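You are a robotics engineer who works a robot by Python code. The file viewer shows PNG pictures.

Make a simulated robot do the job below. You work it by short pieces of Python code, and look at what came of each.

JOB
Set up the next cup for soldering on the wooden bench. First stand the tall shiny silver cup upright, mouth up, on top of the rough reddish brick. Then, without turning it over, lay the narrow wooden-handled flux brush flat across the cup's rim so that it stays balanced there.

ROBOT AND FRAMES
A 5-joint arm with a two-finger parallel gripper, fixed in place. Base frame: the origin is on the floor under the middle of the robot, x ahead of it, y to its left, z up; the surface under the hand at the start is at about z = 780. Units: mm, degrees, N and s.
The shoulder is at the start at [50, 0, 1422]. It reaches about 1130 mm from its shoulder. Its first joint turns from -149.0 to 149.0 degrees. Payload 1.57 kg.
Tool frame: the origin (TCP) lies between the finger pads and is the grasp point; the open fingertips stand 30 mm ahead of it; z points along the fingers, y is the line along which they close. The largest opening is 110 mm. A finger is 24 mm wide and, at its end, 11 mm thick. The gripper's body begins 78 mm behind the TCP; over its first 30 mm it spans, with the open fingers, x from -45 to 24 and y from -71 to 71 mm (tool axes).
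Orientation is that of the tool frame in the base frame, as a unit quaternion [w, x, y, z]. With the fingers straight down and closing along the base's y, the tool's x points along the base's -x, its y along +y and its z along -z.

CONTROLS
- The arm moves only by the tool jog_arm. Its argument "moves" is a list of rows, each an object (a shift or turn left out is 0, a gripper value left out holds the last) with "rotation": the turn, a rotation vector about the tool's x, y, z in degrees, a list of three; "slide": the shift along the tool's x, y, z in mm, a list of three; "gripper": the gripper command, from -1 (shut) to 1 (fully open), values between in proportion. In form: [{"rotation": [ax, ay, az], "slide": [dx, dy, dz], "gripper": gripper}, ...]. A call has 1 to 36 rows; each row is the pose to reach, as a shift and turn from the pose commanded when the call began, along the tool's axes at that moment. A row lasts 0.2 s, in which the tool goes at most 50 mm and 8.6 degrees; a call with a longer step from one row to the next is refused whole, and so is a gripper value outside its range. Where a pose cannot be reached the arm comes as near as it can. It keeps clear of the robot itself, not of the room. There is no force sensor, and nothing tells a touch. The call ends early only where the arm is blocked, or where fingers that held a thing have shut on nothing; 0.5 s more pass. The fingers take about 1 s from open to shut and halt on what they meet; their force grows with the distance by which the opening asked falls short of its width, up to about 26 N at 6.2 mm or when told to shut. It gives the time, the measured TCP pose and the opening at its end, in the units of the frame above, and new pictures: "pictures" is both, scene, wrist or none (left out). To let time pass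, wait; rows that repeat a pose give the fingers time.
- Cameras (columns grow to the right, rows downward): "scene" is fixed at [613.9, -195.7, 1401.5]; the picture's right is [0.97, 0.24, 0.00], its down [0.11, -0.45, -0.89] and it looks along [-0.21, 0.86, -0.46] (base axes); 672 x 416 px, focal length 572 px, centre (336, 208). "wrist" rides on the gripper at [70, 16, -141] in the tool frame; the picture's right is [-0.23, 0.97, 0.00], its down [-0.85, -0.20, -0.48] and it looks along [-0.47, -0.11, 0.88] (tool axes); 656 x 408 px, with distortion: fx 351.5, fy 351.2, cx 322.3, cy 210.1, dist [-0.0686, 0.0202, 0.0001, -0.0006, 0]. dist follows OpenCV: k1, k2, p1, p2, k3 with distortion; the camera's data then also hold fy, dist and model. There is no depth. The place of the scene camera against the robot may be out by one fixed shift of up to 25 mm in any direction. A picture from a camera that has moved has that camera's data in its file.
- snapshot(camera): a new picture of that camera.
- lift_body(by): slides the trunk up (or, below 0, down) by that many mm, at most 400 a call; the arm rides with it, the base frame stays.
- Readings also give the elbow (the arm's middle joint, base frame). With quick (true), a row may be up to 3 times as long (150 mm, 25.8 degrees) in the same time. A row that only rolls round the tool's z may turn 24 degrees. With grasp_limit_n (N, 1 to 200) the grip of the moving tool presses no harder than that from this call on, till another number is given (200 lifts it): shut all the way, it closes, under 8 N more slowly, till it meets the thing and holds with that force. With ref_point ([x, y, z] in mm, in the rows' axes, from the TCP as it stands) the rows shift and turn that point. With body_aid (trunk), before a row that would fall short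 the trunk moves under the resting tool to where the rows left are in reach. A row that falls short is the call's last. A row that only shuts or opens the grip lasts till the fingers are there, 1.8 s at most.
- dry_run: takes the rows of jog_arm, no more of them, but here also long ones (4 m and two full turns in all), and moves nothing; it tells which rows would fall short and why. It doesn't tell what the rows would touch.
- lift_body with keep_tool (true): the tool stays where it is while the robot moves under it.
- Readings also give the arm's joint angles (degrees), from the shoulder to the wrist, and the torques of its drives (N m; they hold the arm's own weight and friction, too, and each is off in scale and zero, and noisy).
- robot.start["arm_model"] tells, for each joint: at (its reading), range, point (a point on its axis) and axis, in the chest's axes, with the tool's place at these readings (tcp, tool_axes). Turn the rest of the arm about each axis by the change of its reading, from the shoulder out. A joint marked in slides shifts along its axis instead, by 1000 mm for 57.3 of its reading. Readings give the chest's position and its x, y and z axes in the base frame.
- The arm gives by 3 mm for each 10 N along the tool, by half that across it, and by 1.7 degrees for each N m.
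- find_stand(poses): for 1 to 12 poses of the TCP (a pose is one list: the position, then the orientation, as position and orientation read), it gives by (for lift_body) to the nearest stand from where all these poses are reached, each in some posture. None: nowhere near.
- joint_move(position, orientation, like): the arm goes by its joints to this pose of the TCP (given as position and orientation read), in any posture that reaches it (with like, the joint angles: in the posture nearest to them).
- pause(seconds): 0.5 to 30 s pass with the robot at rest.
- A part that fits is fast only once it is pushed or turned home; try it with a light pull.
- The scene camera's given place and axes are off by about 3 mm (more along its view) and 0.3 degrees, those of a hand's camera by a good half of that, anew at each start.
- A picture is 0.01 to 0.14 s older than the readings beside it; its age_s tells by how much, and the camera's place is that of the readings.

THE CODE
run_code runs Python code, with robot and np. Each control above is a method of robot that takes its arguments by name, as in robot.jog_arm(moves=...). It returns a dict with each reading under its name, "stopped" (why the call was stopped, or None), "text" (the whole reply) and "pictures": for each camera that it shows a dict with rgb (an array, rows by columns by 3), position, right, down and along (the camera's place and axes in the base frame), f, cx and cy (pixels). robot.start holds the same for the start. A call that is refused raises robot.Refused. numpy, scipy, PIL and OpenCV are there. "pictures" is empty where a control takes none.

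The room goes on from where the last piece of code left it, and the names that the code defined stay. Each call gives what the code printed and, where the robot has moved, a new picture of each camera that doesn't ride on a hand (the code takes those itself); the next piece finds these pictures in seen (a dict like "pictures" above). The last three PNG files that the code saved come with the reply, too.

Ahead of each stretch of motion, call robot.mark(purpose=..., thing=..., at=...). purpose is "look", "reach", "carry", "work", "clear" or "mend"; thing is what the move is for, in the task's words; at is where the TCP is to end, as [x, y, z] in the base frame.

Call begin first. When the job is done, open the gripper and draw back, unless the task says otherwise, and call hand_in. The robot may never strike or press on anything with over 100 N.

Request:
begin()

```text
The code runs in /workdir/runs/start0.
clock: 0.0
position: [449.1, 480.7, 1183.6]
orientation: [0.0, 0.0, 1.0, 0.0]
width: 109.9
joint angles: [-50.3, 0.0, 0.0, 6.0, 0.0, -90.0, 50.3]
joint torques: [0.05, -0.03, 0.03, -0.05, 0.02, -0.01, 0.01]
elbow: [386.8, 404.3, 1421.9]
trunk travel left (down, up): [-917.0, 53.0]
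chest position: [-0.4, -0.4, 1421.1]
chest axes: [[1.0, 0.0, 0.0001], [0.0, 1.0, -0.0001], [-0.0001, 0.0001, 1.0]]
at 0 s; pictures: scene
```

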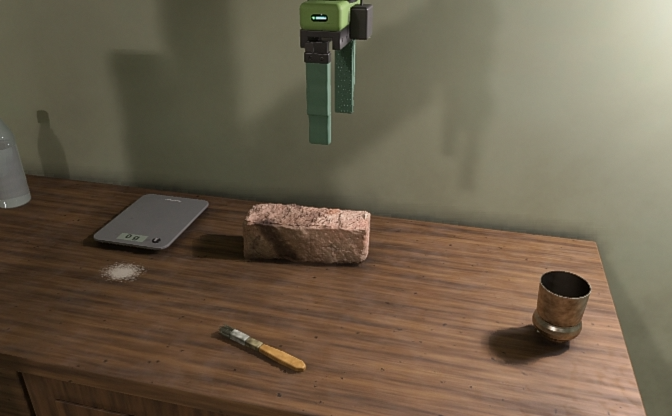

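```python
from PIL import Image
import pprint
s=robot.start
pprint.pprint({k:v for k,v in s.items() if k!='pictures'})
a=robot.snapshot(camera='scene'); b=robot.snapshot(camera='wrist')
print(a['text']); print(b['text'])
S0=a['pictures']['scene']; W0=b['pictures']['wrist']
print({k:v for k,v in S0.items() if k!='rgb'});print({k:v for k,v in W0.items() if k!='rgb'})
Image.fromarray(S0['rgb']).resize((1344,832),Image.LANCZOS).save('s0.png')
Image.fromarray(W0['rgb']).resize((1312,816),Image.LANCZOS).save('w0.png')
```

```text
{'arm_model': {'at': [-50.31, 0.0, 0.0, 5.99, 0.0, -90.0, 50.32],
               'axis': [[-0.0001, 0.0001, -1.0],
                        [0.0, 0.0, 0.0],
                        [0.0, 0.0, 0.0],
                        [0.6386, 0.7696, 0.0],
                        [0.6386, 0.7696, 0.0],
                        [0.7696, -0.6386, -0.0001],
                        [-0.0001, 0.0, -1.0]],
               'point': [[50.2, -0.1, -109.9],
                         [50.2, -0.1, 0.1],
                         [305.6, 307.8, 0.1],
                         [385.1, 403.6, 0.1],
                         [385.1, 403.6, 0.1],
                         [449.0, 480.5, 0.1],
                         [449.0, 480.5, -64.9]],
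               'range': [[-147.0, 147.0],
                         [0.0, 0.0],
                         [0.0, 0.0],
                         [0.0, 22.0],
                         [-164.0, 164.0],
                         [-115.0, 115.0],
                         [-172.0, 172.0]],
               'slides': [False, False, False, True, False, False, False],
               'tcp': [449.0, 480.5, -237.9],
               'tool_axes': [[-1.0, 0.0, 0.0001],
                             [0.0001, 1.0, 0.0],
                             [-0.0001, 0.0, -1.0]]},
 'chest axes': [[1.0, 0.0, 0.0001],
                [0.0, 1.0, -0.0001],
                [-0.0001, 0.0001, 1.0]],
 'chest position': [-0.4, -0.4, 1421.1],
 'clock': 0.0,
 'elbow': [386.8, 404.3, 1421.9],
 'joint angles': [-50.3, 0.0, 0.0, 6.0, 0.0, -90.0, 50.3],
 'joint torques': [0.05, -0.03, 0.03, -0.05, 0.02, -0.01, 0.01],
 'orientation': [0.0, 0.0, 1.0, 0.0],
 'position': [449.1, 480.7, 1183.6],
 'stopped': None,
 'text': 'clock: 0.0\n'
         'position: [449.1, 480.7, 1183.6]\n'
         'orientation: [0.0, 0.0, 1.0, 0.0]\n'
         'width: 109.9\n'
         'joint angles: [-50.3, 0.0, 0.0, 6.0, 0.0, -90.0, 50.3]\n'
         'joint torques: [0.05, -0.03, 0.03, -0.05, 0.02, -0.01, 0.01]\n'
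         'elbow: [386.8, 404.3, 1421.9]\n'
         'trunk travel left (down, up): [-917.0, 53.0]\n'
         'chest position: [-0.4, -0.4, 1421.1]\n'
         'chest axes: [[1.0, 0.0, 0.0001], [0.0, 1.0, -0.0001], [-0.0001, '
         '0.0001, 1.0]]',
 'trunk travel left (down, up)': [-917.0, 53.0],
 'width': 109.9}
taken
taken
{'position': array([ 613.9, -195.7, 1401.5]), 'right': array([0.9702, 0.2422, 0.    ]), 'down': array([ 0.1119, -0.4481, -0.887 ]), 'along': array([-0.2148,  0.8605, -0.4619]), 'f': 571.5, 'cx': 336.0, 'cy': 208.0, 'age_s': 0.082}
{'position': array([ 380.4,  497.7, 1325.2]), 'right': array([ 0.2282,  0.9736, -0.0011]), 'down': array([ 0.8552, -0.1999,  0.4782]), 'along': array([ 0.4653, -0.1101, -0.8783]), 'f': 351.5, 'cx': 322.3, 'cy': 210.1, 'fy': 351.2, 'dist': array([-0.0686,  0.0202,  0.0001, -0.0006,  0.    ]), 'model': 'radial', 'age_s': 0.082}
at 0 s; pictures: s0.png, w0.png
```

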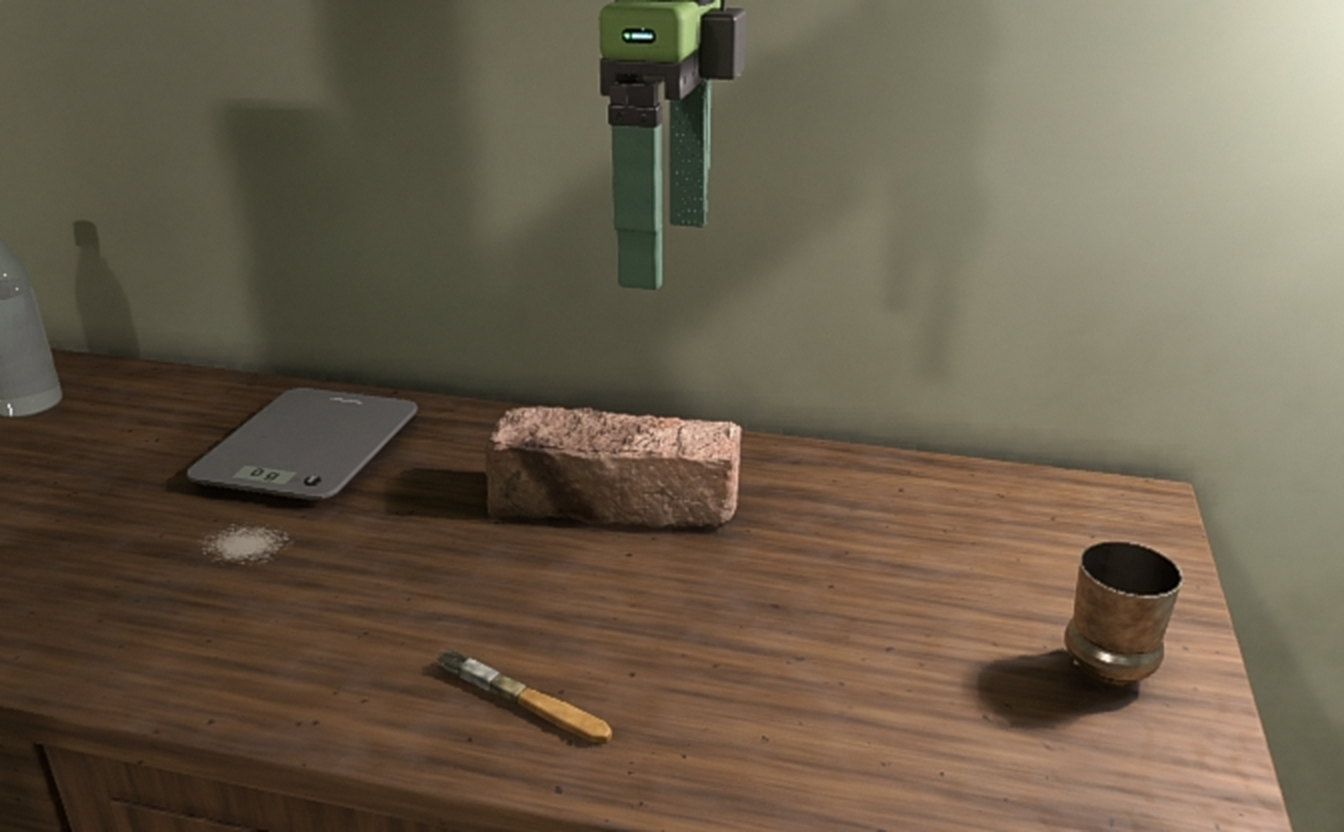

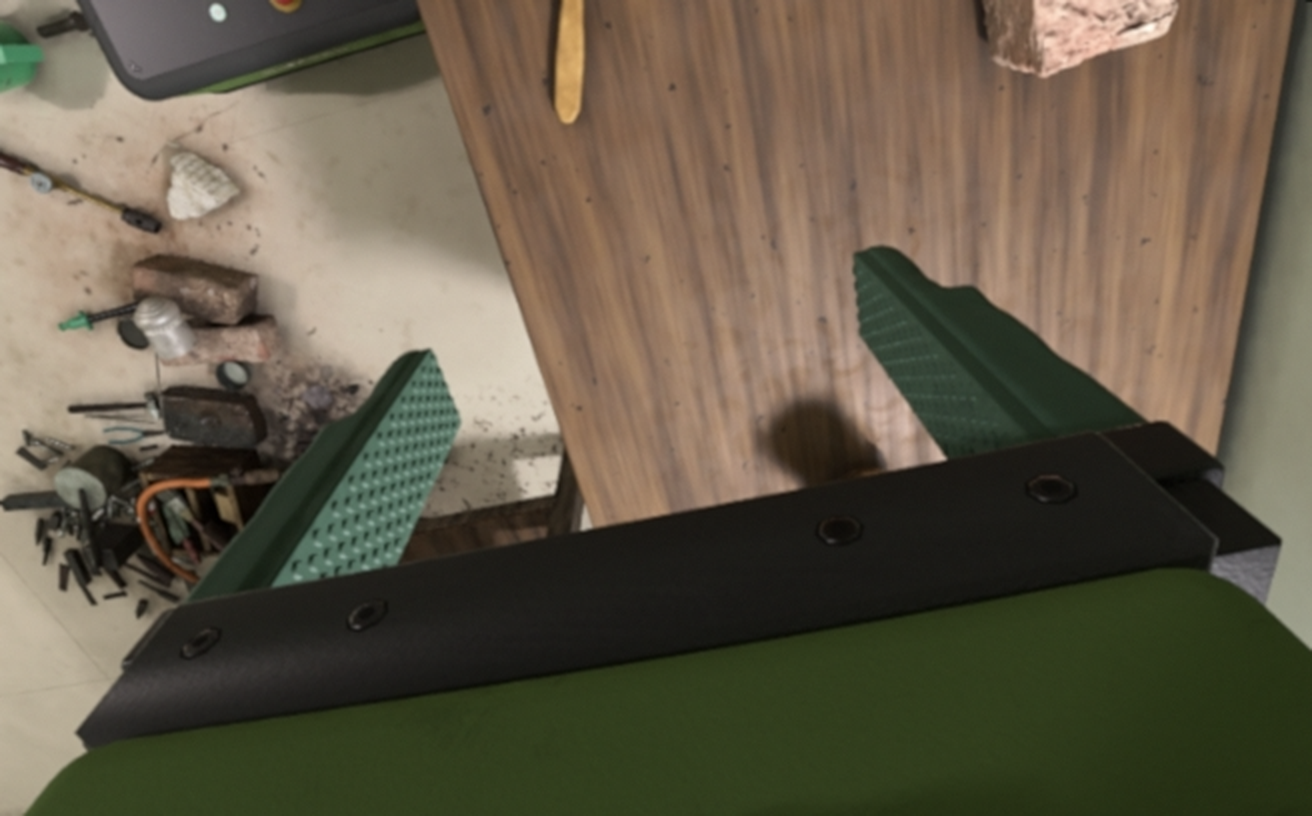

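```python
import cv2
from scipy.spatial.transform import Rotation as R
def ray(c,u,v):
    if 'dist' in c:
        K=np.array([[c['f'],0,c['cx']],[0,c['fy'],c['cy']],[0,0,1]])
        x,y=cv2.undistortPoints(np.array([[[u,v]]],float),K,np.array(c['dist']))[0,0]
    else: x,y=(u-c['cx'])/c['f'],(v-c['cy'])/c['f']
    d=c['right']*x+c['down']*y+c['along']; return d/np.linalg.norm(d)
def onz(c,u,v,z):
    d=ray(c,u,v); return c['position']+d*(z-c['position'][2])/d[2]
def proj(c,P):
    P=np.atleast_2d(np.array(P,float))-c['position']
    X=np.stack([P@c['right'],P@c['down'],P@c['along']],1)
    K=np.array([[c['f'],0,c['cx']],[0,c.get('fy',c['f']),c['cy']],[0,0,1]])
    return cv2.projectPoints(X,np.zeros(3),np.zeros(3),K,np.array(c.get('dist',np.zeros(5)),float))[0][:,0]
def tri(obs):
    A=np.zeros((3,3));b=np.zeros(3)
    for c,u,v in obs:
        d=ray(c,u,v);M=np.eye(3)-np.outer(d,d);A+=M;b+=M@c['position']
    P=np.linalg.solve(A,b)
    return P,[np.round(proj(c,P)[0]-[u,v],1) for c,u,v in obs]
def avg(cam,n=8):
    L=[robot.snapshot(camera=cam)['pictures'][cam] for i in range(n)]
    c=dict(L[-1]); c['rgb']=np.mean([l['rgb'] for l in L],0).round().astype(np.uint8); return c
def crop(c,box,k,name,gamma=1,pts=None):
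    im=c['rgb']
    if gamma!=1: im=(255*(im/255.)**gamma).astype(np.uint8)
    im=Image.fromarray(im).crop(box); im=im.resize((im.width*k,im.height*k),Image.BICUBIC)
    im=np.array(im)
    if pts is not None:
        for p in pts: cv2.circle(im,(int(round((p[0]-box[0]+.5)*k-.5)),int(round((p[1]-box[1]+.5)*k-.5))),1,(0,255,255),-1)
    Image.fromarray(im).save(name)
np.set_printoptions(precision=2,suppress=True)
S0=avg('scene')
crop(S0,(510,255,610,355),10,'a.png',0.7)
crop(S0,(230,190,390,280),8,'b.png',0.8)
crop(S0,(205,310,325,385),10,'c.png',0.8)
print('brush',onz(S0,221,328,785),onz(S0,305,368,785))
print('brush end tri',tri([(S0,305,368),(W0,284,61)]))
print('brick',[onz(S0,*p,780) for p in [(244,260),(360,264),(368,259)]])
print('cup base',onz(S0,556,335,780))
print('tips',proj(S0,[[449.1,480.7-60,1153.6],[449.1,480.7+60,1153.6]]))
print('table',[onz(S0,*p,780) for p in [(596,241),(643,415),(30,175),(0,352)]])
print(robot.dry_run(moves=[{'slide':[0,0,40]},{'slide':[0,0,100]},{'slide':[0,0,200]}])['text'])
```

```text
brush [246.24 486.93 785.  ] [408.96 430.94 785.  ]
brush end tri (array([412.86, 431.08, 786.17]), [array([ 2.5, -0.1]), array([-1.5, -2.4])])
brick [array([200.64, 698.56, 780.  ]), array([429.21, 740.56, 780.  ]), array([441.04, 762.39, 780.  ])]
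cup base [787.   609.84 780.  ]
tips [[327.1  145.2 ]
 [349.47 114.25]]
table [array([896.17, 948.68, 780.  ]), array([889.19, 461.61, 780.  ]), array([-507.09,  949.43,  780.  ]), array([-72.54, 353.08, 780.  ])]
would fall short: row 1, 2, 3 (row 1: the arm can't take that pose from this posture; short by 40.0 mm and 0.0 degrees; the last pose is in reach with the trunk moved by -200.0 mm; with body_aid the robot looks for a place from which the rows are in reach)
at 0 s; pictures: scene, a.png, b.png, c.png
```

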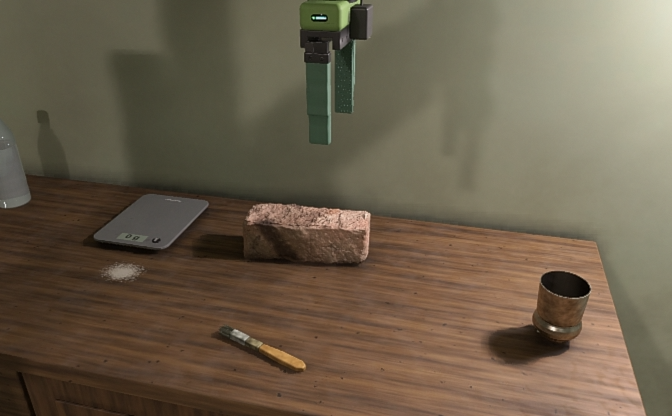

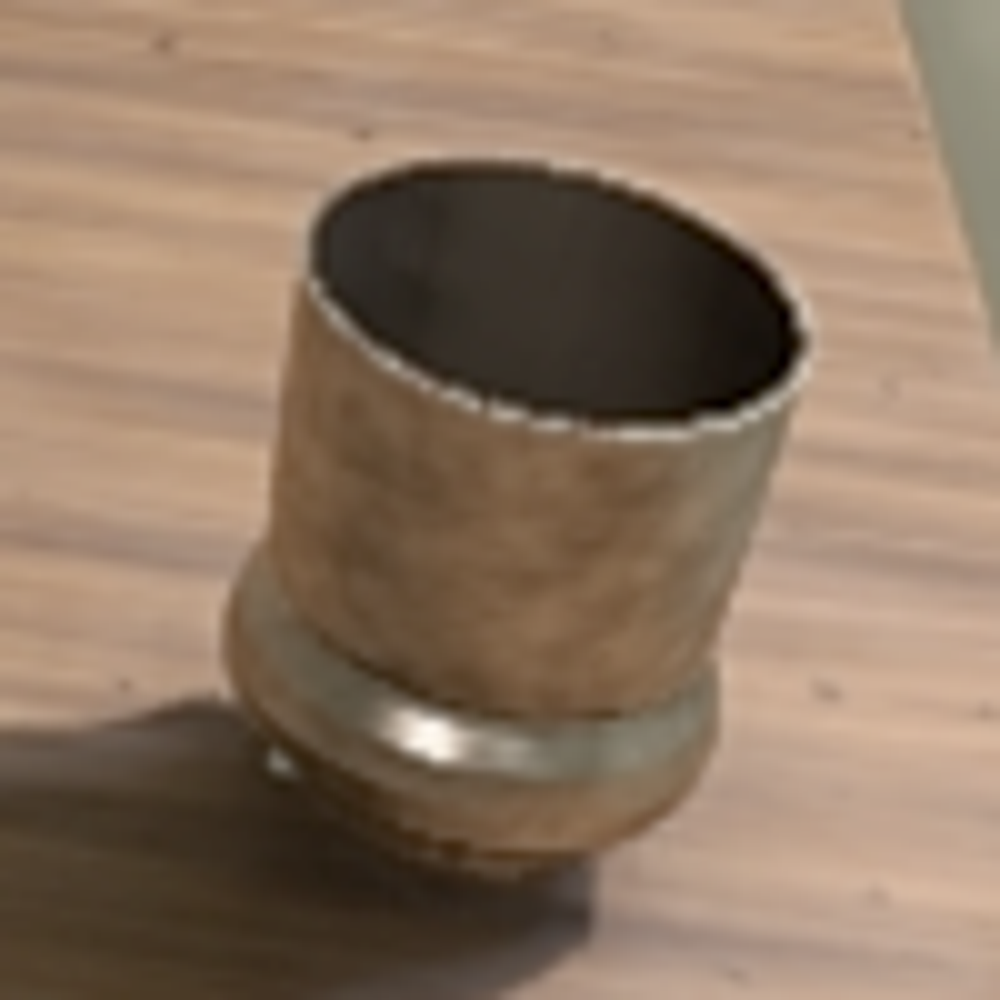

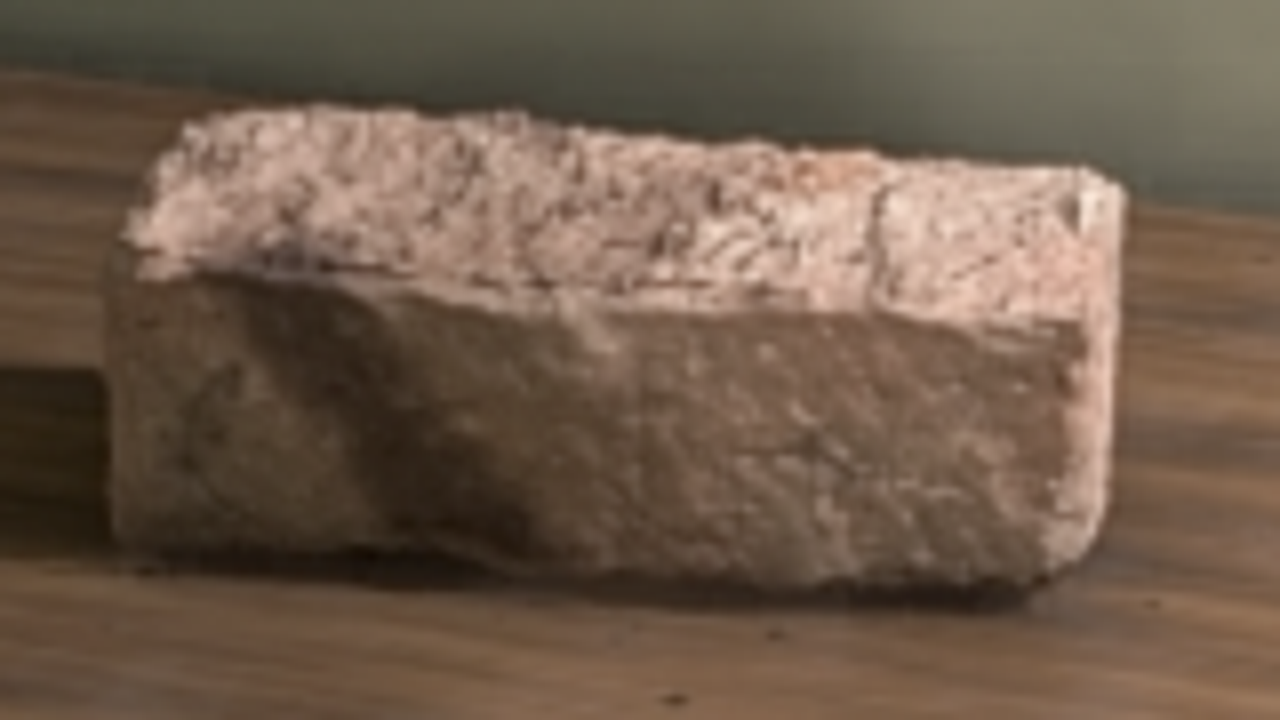

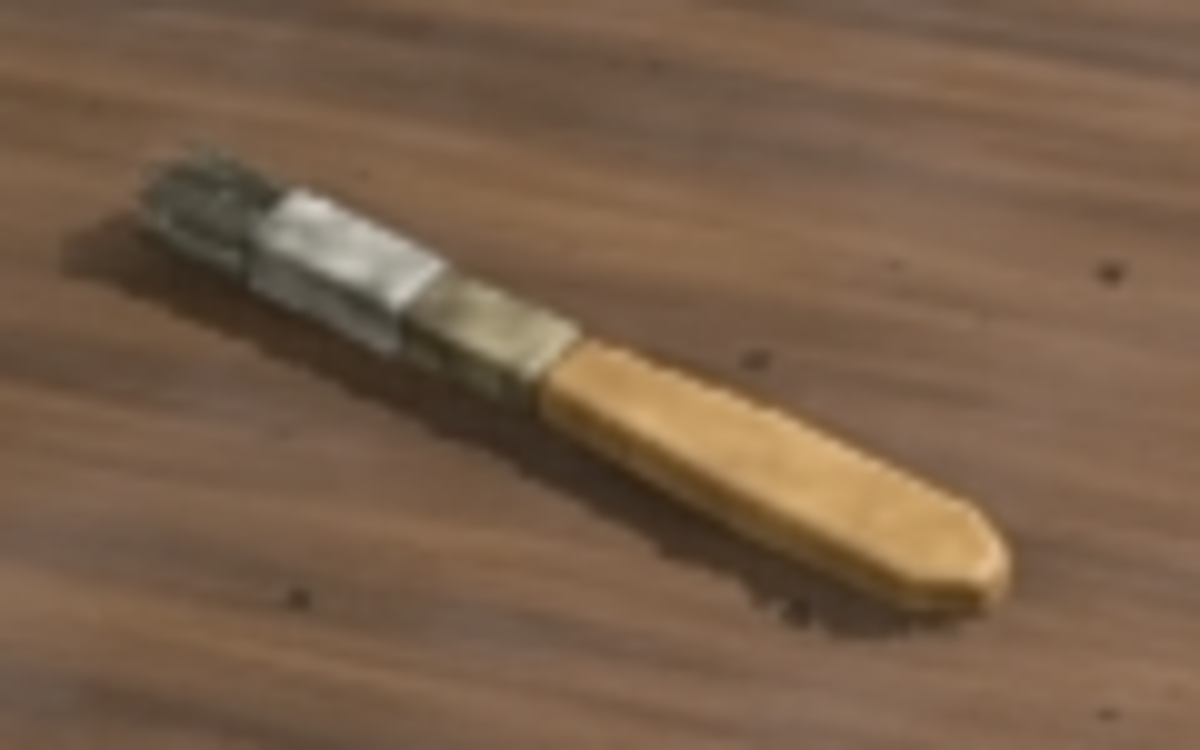

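```python
W0=avg('wrist')
def ortho(c,x0,x1,y0,y1,z,k=1):
    xs=np.arange(x0,x1,1/k);ys=np.arange(y1,y0,-1/k)
    X,Y=np.meshgrid(xs,ys);P=np.stack([X.ravel(),Y.ravel(),np.full(X.size,z)],1)
    P=P-c['position'];x=P@c['right']/(P@c['along']);y=P@c['down']/(P@c['along'])
    k1,k2,p1,p2,k3=c.get('dist',np.zeros(5));r2=x*x+y*y;q=1+k1*r2+k2*r2*r2
    xd=x*q+2*p1*x*y+p2*(r2+2*x*x);yd=y*q+p1*(r2+2*y*y)+2*p2*x*y
    u=(xd*c['f']+c['cx']).reshape(X.shape).astype(np.float32);v=(yd*c.get('fy',c['f'])+c['cy']).reshape(X.shape).astype(np.float32)
    return cv2.remap(c['rgb'],u,v,cv2.INTER_CUBIC)
A=ortho(S0,180,920,330,960,780,1.6);B=ortho(W0,180,920,330,960,780,1.6)
Image.fromarray((255*(A/255.)**.7).astype(np.uint8)).save('a.png');Image.fromarray(B).save('b.png')
pts=[[449.1+dx,480.7+dy,1153.6] for dx in(-12,12) for dy in (-66,-55,55,66)]
crop(S0,(285,40,385,160),8,'c.png',0.8,proj(S0,pts))
for d in (3,10,20): print(robot.dry_run(moves=[{'slide':[0,0,d]}])['text'])
```

```text
every row is in reach
would fall short: row 1 (row 1: the arm can't take that pose from this posture; short by 10.0 mm and 0.0 degrees; no clear posture reaches the last pose from here; with body_aid the robot looks for a place from which the rows are in reach)
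would fall short: row 1 (row 1: the arm can't take that pose from this posture; short by 20.0 mm and 0.0 degrees; no clear posture reaches the last pose from here; with body_aid the robot looks for a place from which the rows are in reach)
at 0 s; pictures: scene, a.png, b.png, c.png
```

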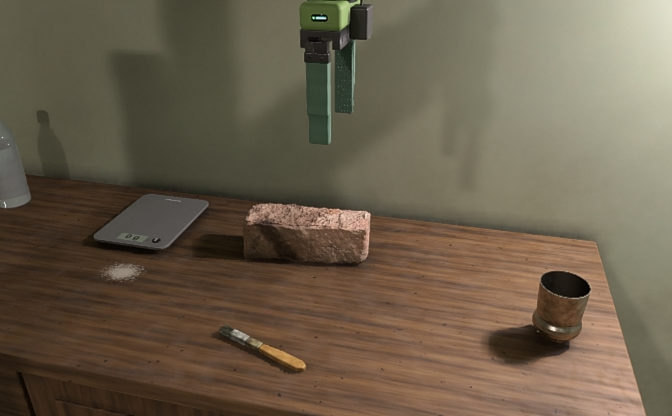

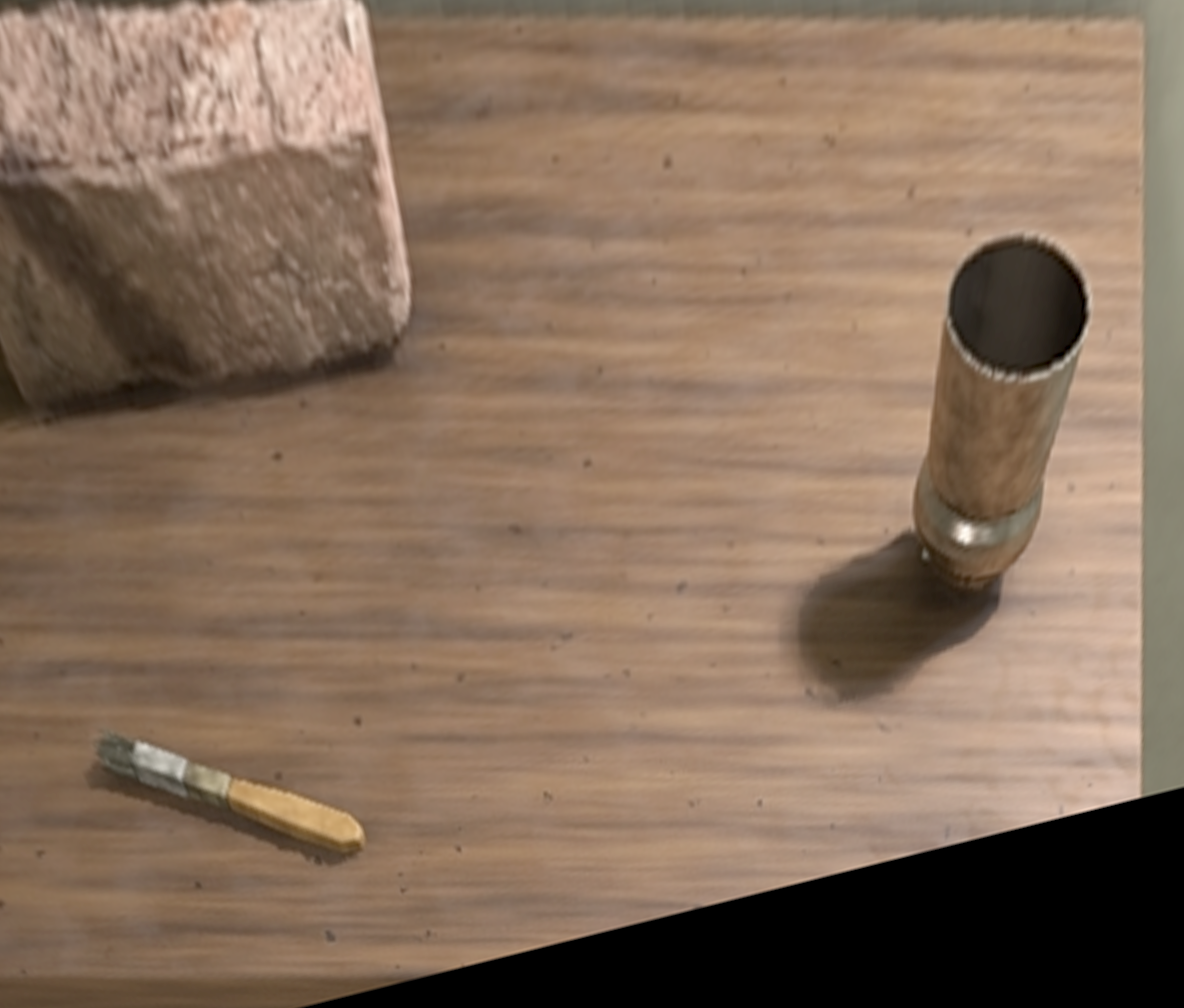

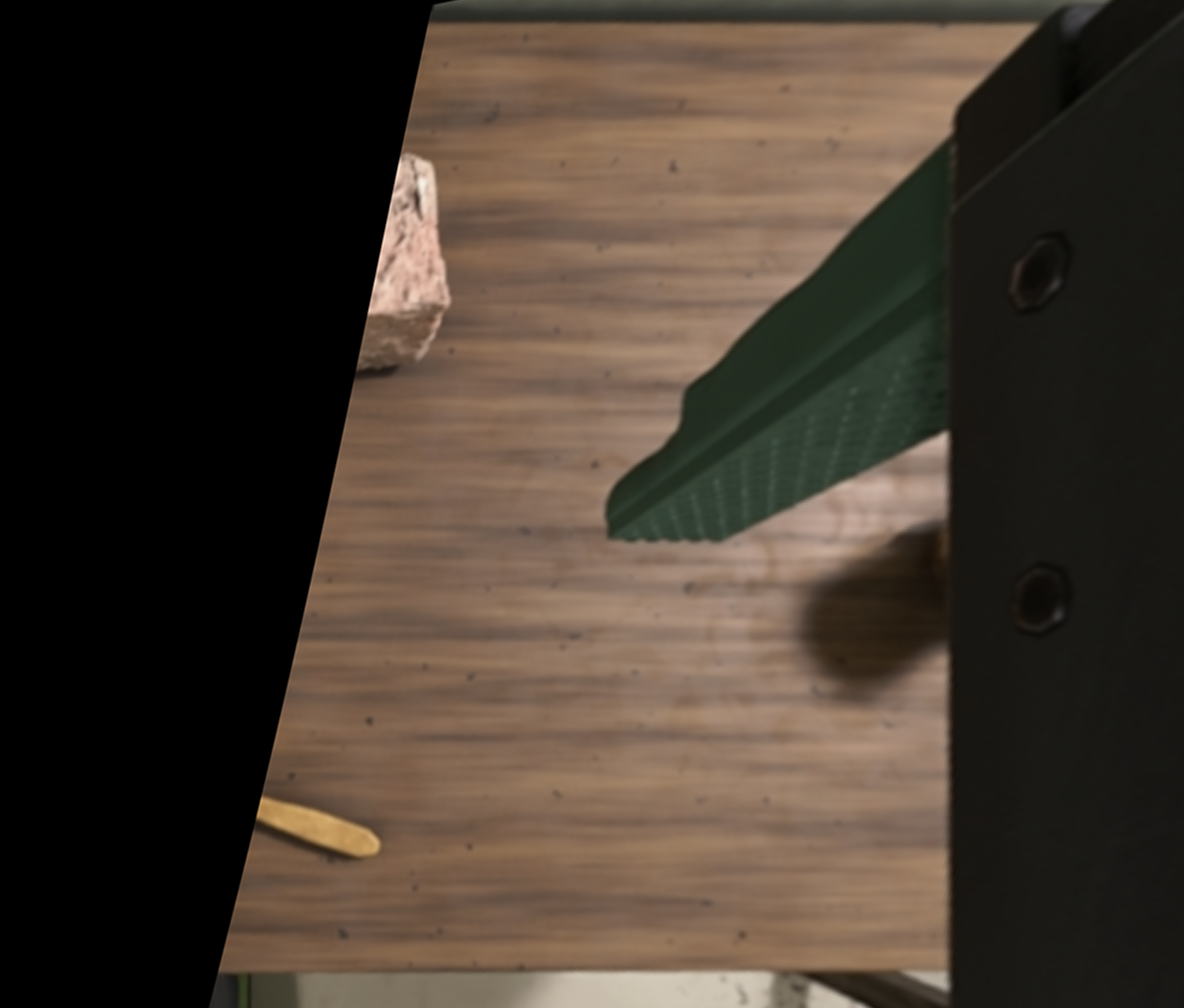

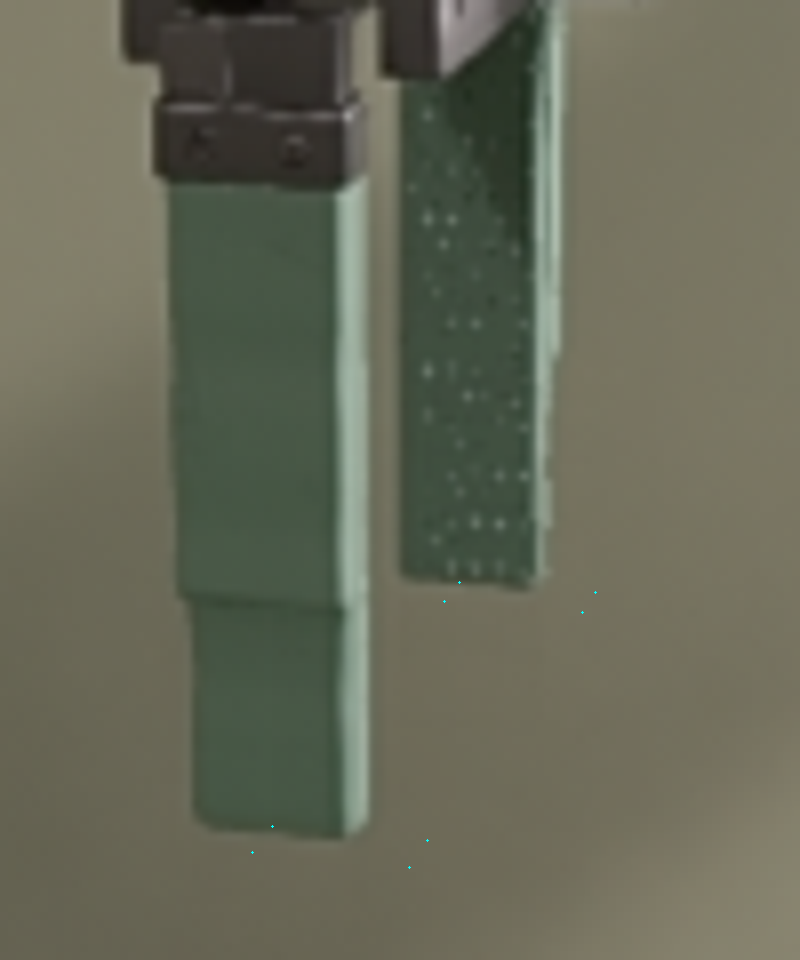

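```python
from scipy.optimize import least_squares
def hp(im):
    g=np.log(cv2.cvtColor(im,cv2.COLOR_RGB2GRAY).astype(np.float32)+5); return cv2.GaussianBlur(g,(0,0),1.5)-cv2.GaussianBlur(g,(0,0),8)
Ah,Bh=hp(A),hp(B)
pairs=[((357,721),(369,721)),((330,936),(343,933)),((459,849),(470,847)),((547,796),(558,794)),((759,803),(766,801)),((460,678),(471,677)),((587,463),(594,464)),((667,162),(673,167)),((681,587),(689,588)),((428,933),(440,931)),((784,82),(787,87)),((600,370),(608,372)),((626,673),(635,673)),((403,889),(415,887))]
def refine(H,p):
    x,y=p;w=H[y-4:y+5,x-4:x+5];w=np.clip(np.median(w)-w,0,None)**2;Y,X=np.mgrid[y-4:y+5,x-4:x+5];return (X*w).sum()/w.sum(),(Y*w).sum()/w.sum()
M=[]
for a,b in pairs:
    a=refine(Ah,a);b=refine(Bh,b)
    M.append((proj(S0,[180+a[0]/1.6,960-a[1]/1.6,780])[0],proj(W0,[180+b[0]/1.6,960-b[1]/1.6,780])[0]))
def adj(c,t,r):
    d=dict(c);d['position']=c['position']+t;Q=R.from_rotvec(np.radians(r))
    for k in('right','down','along'):d[k]=Q.apply(c[k])
    return d
def px(box,k,p): return np.array([box[0]+(p[0]+.5)/k-.5,box[1]+(p[1]+.5)/k-.5])
FP=[([437.1,414.7,1153.6],(195,828)),([461.1,414.7,1153.6],(348,838)),([437.1,535.7,1153.6],(402,580)),([461.1,535.7,1153.6],(537,590))]
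def res(p):
    s=adj(S0,p[:3],p[3:6]);w=adj(W0,p[6:9],p[9:12]);z=p[12];r=[]
    for a,b in M: r+=list((proj(s,onz(w,*b,z))[0]-a)/.4)
    for P,q in FP: r+=list((proj(s,P)[0]-px((285,40),8,q))/.7)
    return r+list(p[:3]/14)+list(p[3:6]/.25)+list(p[6:9]/1.7)+list(p[9:12]/.17)+[(z-780)/5]
o=least_squares(res,np.r_[np.zeros(12),780]);print(o.x,o.cost,np.sqrt(np.diag(np.linalg.inv(o.jac.T@o.jac))))
cal=o.x.copy();S=adj(S0,cal[:3],cal[3:6]);Wc=adj(W0,cal[6:9],cal[9:12])
rimpx=[px((510,255),10,p) for p in [(305,255),(345,190),(460,155),(600,172),(720,228),(795,295),(812,345),(770,405),(650,437),(500,415),(400,370),(330,310)]]
def circ(P):
    A_=np.c_[2*P[:,:2],np.ones(len(P))];x=np.linalg.lstsq(A_,(P[:,:2]**2).sum(1),rcond=None)[0];r=np.sqrt(x[2]+x[0]**2+x[1]**2);return x[:2],r,np.std(np.linalg.norm(P[:,:2]-x[:2],axis=1))
for z in (870,880,890,900): print(z,circ(np.array([onz(S,*p,z) for p in rimpx])))
print('foot front',onz(S,*px((510,255),10,(480,882)),780))
for z in (850,860,870): print(z,[onz(S,*px((230,190),8,p),z) for p in [(130,265),(200,110),(1110,175),(1100,325)]])
print('brick corner',tri([(S,*px((230,190),8,(1095,205))),(Wc,*proj(W0,[180+420/1.6,960-190/1.6,780])[0])]))
print('brick corner',tri([(S,*px((230,190),8,(1090,322))),(Wc,*proj(W0,[180+437/1.6,960-306/1.6,780])[0])]))
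```

```text
[  8.52   7.97  -6.88   0.05   0.05   0.17  -0.04   0.1    0.94   0.06
  -0.09  -0.05 780.17] 3.7079210724686362 [2.46 4.72 2.65 0.12 0.15 0.15 1.3  1.62 1.37 0.15 0.13 0.14 3.01]
870 (array([790.72, 627.53]), np.float64(38.00902156018847), np.float64(0.5243914068237675))
880 (array([787.51, 611.99]), np.float64(37.284520802235804), np.float64(0.5143958332440243))
890 (array([784.3 , 596.45]), np.float64(36.56002004432079), np.float64(0.5044002596642921))
900 (array([781.09, 580.91]), np.float64(35.83551928637911), np.float64(0.4944046860845376))
foot front [791.65 591.36 780.  ]
850 [array([208.25, 724.34, 850.  ]), array([194.03, 807.51, 850.  ]), array([432.93, 829.9 , 850.  ]), array([445.79, 753.4 , 850.  ])]
860 [array([215.86, 707.59, 860.  ]), array([201.9 , 789.24, 860.  ]), array([436.41, 811.22, 860.  ]), array([449.03, 736.12, 860.  ])]
870 [array([223.46, 690.84, 870.  ]), array([209.76, 770.96, 870.  ]), array([439.89, 792.53, 870.  ]), array([452.28, 718.84, 870.  ])]
brick corner (array([435.35, 792.23, 860.77]), [array([-0.5,  0.2]), array([0.4, 0.8])])
brick corner (array([445.41, 729.82, 862.9 ]), [array([-1.3,  0.5]), array([0.9, 1.8])])
at 0 s; pictures: none, as the robot has not moved
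```

```python
SH=np.array([50.0,0.0]);LT=238.0
st=robot.start
def Rq(q): return R.from_quat([q[1],q[2],q[3],q[0]])
def fk(p,zw):
    az,rw,th,ph=p;a=np.radians(az);t=np.radians(th)
    er=np.array([np.cos(a),np.sin(a),0]);et=np.array([-np.sin(a),np.cos(a),0]);ez=np.array([0,0,1.])
    z=np.sin(t)*er-np.cos(t)*ez;Q=R.from_matrix(np.c_[np.cross(et,z),et,z])*R.from_rotvec([0,0,np.radians(ph)])
    return np.r_[SH,zw]+rw*er+LT*z,Q
def par(s):
    P=np.array(s['position']);Q=Rq(s['orientation']);d=P[:2]-SH;az=np.degrees(np.arctan2(d[1],d[0]));z=Q.apply([0,0,1])
    th=np.degrees(np.arctan2(z[:2]@d/np.linalg.norm(d),-z[2]));rw=np.linalg.norm(d)-LT*np.sin(np.radians(th));zw=P[2]+LT*np.cos(np.radians(th))
    ph=np.degrees((fk([az,rw,th,0],zw)[1].inv()*Q).as_rotvec()[2]);return np.array([az,rw,th,ph]),zw
def goal(xy,th,ph):
    d=np.array(xy[:2])-SH;return np.array([np.degrees(np.arctan2(d[1],d[0])),np.linalg.norm(d)-LT*np.sin(np.radians(th)),th,ph])
def rows_to(g,n,grip=None):
    p0,zw=par(st);P0,Q0=fk(p0,zw);rows=[]
    for i in range(1,n+1):
        t=i/n;s=t*t*(3-2*t);P,Q=fk(p0+(g-p0)*s,zw)
        r={'slide':Q0.inv().apply(P-P0).tolist(),'rotation':np.degrees((Q0.inv()*Q).as_rotvec()).tolist()}
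        if grip is not None:r['gripper']=grip
        rows.append(r)
    return rows
def show(s): print({k:s[k] for k in('clock','position','orientation','width','joint angles','joint torques','chest position','stopped')})
rows=rows_to(goal([789,615],25,0),13)
d=robot.dry_run(moves=rows)['text'];print(d)
if 'every row' in d:
    robot.mark(purpose='reach',thing='tall shiny silver cup',at=[789,615,858])
    st=robot.jog_arm(moves=rows);show(st)
    if st['stopped'] is None:
        st=robot.lift_body(by=945-st['position'][2]);show(st)
        W1=avg('wrist');st1=st;crop(W1,(0,0,656,408),2,'a.png')
```

```text
every row is in reach
{'clock': 3.1, 'position': [788.5, 614.6, 1205.7], 'orientation': [0.202, -0.333, 0.918, 0.074], 'width': 109.9, 'joint angles': [-39.8, 0.0, 0.0, 19.5, 0.1, -65.1, -0.1], 'joint torques': [0.45, -0.05, 0.05, 0.2, 0.1, 0.63, 0.01], 'chest position': [-0.3, -0.4, 1421.1], 'stopped': None}
{'clock': 6.5, 'position': [788.0, 615.2, 945.6], 'orientation': [0.204, -0.333, 0.917, 0.074], 'width': 109.9, 'joint angles': [-39.8, 0.0, 0.0, 19.5, 0.1, -65.0, -0.2], 'joint torques': [0.12, -0.02, 0.03, 0.3, 0.05, 0.54, 0.01], 'chest position': [1.1, 0.4, 1160.9], 'stopped': None}
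at 6 s; pictures: scene, a.png
```

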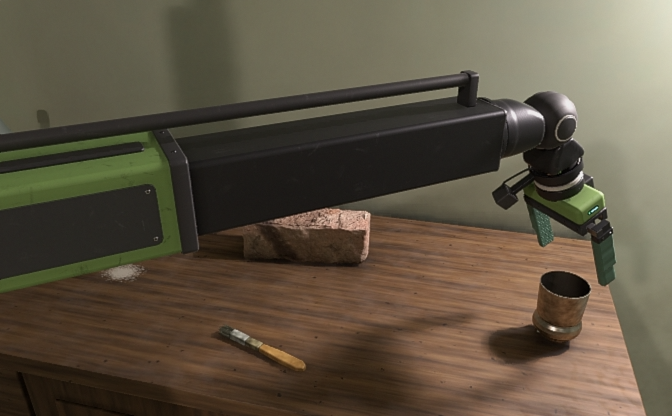

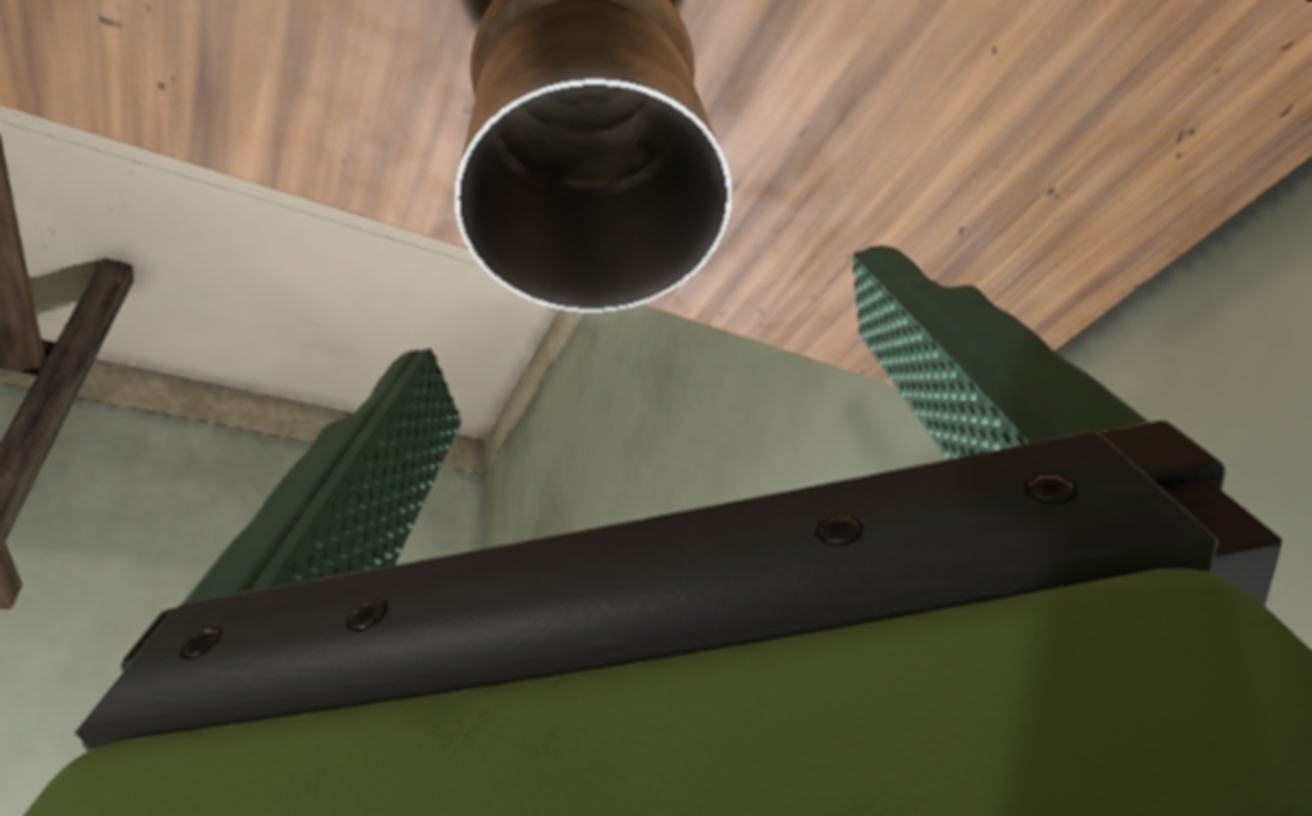

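```python
from scipy.ndimage import map_coordinates
def rimpts(c,cx,cy,a,b,angs,w=6):
    g=c['rgb'].astype(float).min(2);out=[]
    for t in np.radians(angs):
        s=np.arange(-w,w,.1);u=cx+(a+s)*np.cos(t);v=cy+(b+s)*np.sin(t);val=map_coordinates(g,[v,u],order=3);i=val.argmax();out.append((u[i],v[i]))
    return np.array(out)
rw1=rimpts(W1,296.5,97.5,67.5,57,np.arange(0,360,10))
for z in (872,876,880,884,888): print(z,circ(np.array([onz(W1,*p,z) for p in rw1])),circ(np.array([onz(S,*p,z) for p in rimpx])))
B1=ortho(W1,180,920,330,960,780,1.6);Image.fromarray(B1).save('a.png')
S1=avg('scene');S1c=adj(S1,cal[:3],cal[3:6])
def fing(s):
    w=s['width']/2;return np.array(s['position'])+Rq(s['orientation']).apply([[dx,dy,30] for dx in(-12,12) for dy in (-w-11,-w,w,w+11)])
crop(S1,(510,190,630,350),6,'b.png',0.7,proj(S1c,fing(st)))
crop(W1,(180,0,500,240),4,'c.png',0.7,np.r_[proj(W1,fing(st)),rw1])
```

```text
872 (array([795.57, 610.  ]), np.float64(39.21147015434785), np.float64(0.09692364030297902)) (array([790.07, 624.42]), np.float64(37.86412140859045), np.float64(0.52239229210782))
876 (array([792.99, 608.6 ]), np.float64(38.293706078167915), np.float64(0.09465509401149497)) (array([788.79, 618.21]), np.float64(37.57432110541167), np.float64(0.518394062675955))
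880 (array([790.4 , 607.19]), np.float64(37.37594200198995), np.float64(0.09238654772003857)) (array([787.51, 611.99]), np.float64(37.284520802235804), np.float64(0.5143958332440243))
884 (array([787.82, 605.79]), np.float64(36.45817792582767), np.float64(0.09011800142856984)) (array([786.22, 605.78]), np.float64(36.99472049908338), np.float64(0.5103976038121348))
888 (array([785.24, 604.39]), np.float64(35.54041384965444), np.float64(0.087849455137107)) (array([784.94, 599.56]), np.float64(36.70492019591054), np.float64(0.5063993743802244))
at 6 s; pictures: a.png, b.png, c.png
```

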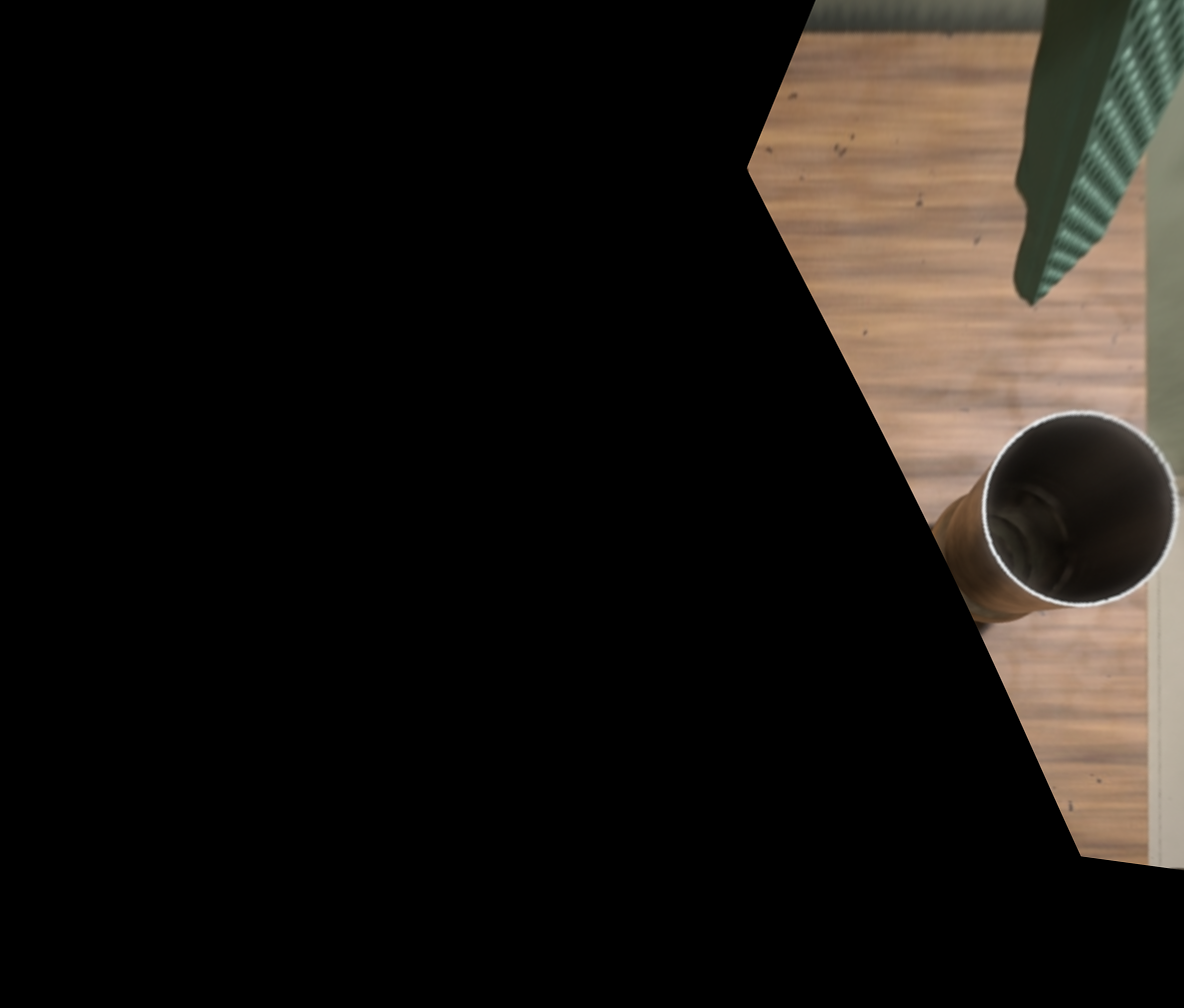

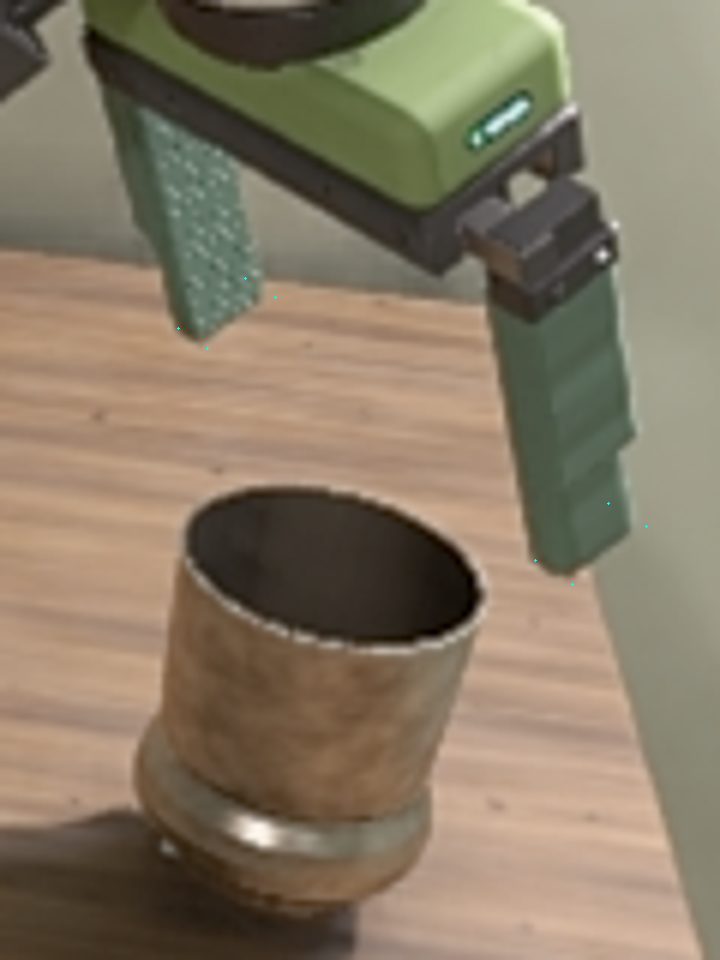

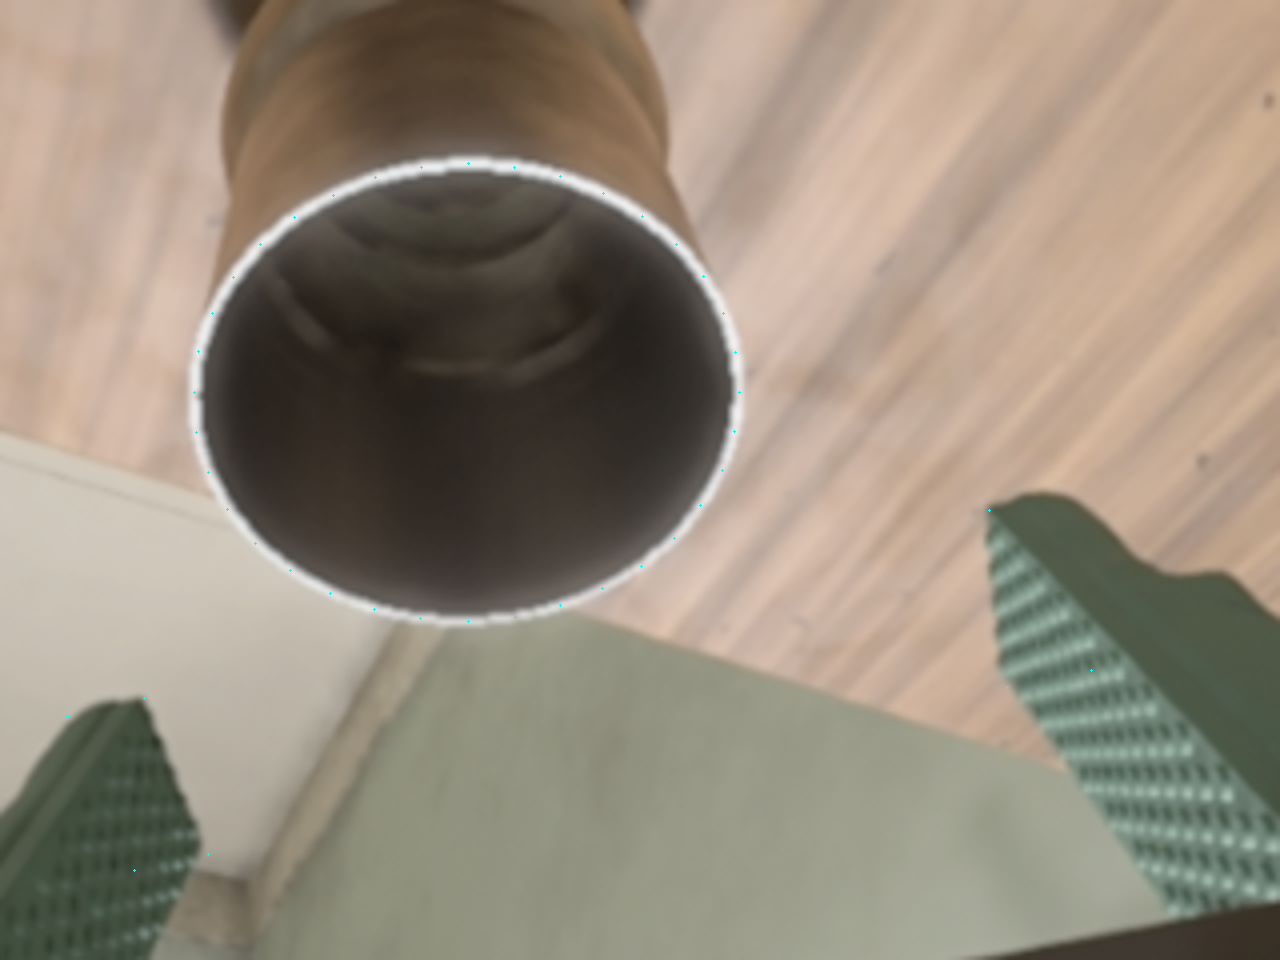

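```python
robot.mark(purpose='reach',thing='tall shiny silver cup',at=[788.4,606.1,860])
st=robot.jog_arm(moves=rows_to(goal([788.4,606.1],25,0),2));show(st)
st=robot.lift_body(by=860-st['position'][2]);show(st)
W2=avg('wrist');st2=st;crop(W2,(0,0,656,408),2,'a.png',1,proj(W2,[[788.4+36.7*np.cos(t),606.1+36.7*np.sin(t),883] for t in np.arange(0,6.28,.2)]))
```

```text
{'clock': 7.4, 'position': [788.9, 607.4, 944.9], 'orientation': [0.204, -0.329, 0.919, 0.074], 'width': 109.9, 'joint angles': [-39.4, 0.0, 0.0, 19.2, 0.0, -65.0, -0.1], 'joint torques': [0.46, -0.03, 0.02, 0.17, 0.03, 0.49, -0.01], 'chest position': [1.1, 0.4, 1161.1], 'stopped': None}
{'clock': 8.8, 'position': [789.4, 606.1, 859.9], 'orientation': [0.204, -0.329, 0.919, 0.074], 'width': 109.9, 'joint angles': [-39.4, 0.0, 0.0, 19.2, 0.0, -65.0, -0.1], 'joint torques': [0.53, -0.02, 0.06, -0.25, 0.03, 0.64, 0.0], 'chest position': [-0.1, -0.9, 1076.2], 'stopped': None}
at 9 s; pictures: scene, a.png
```

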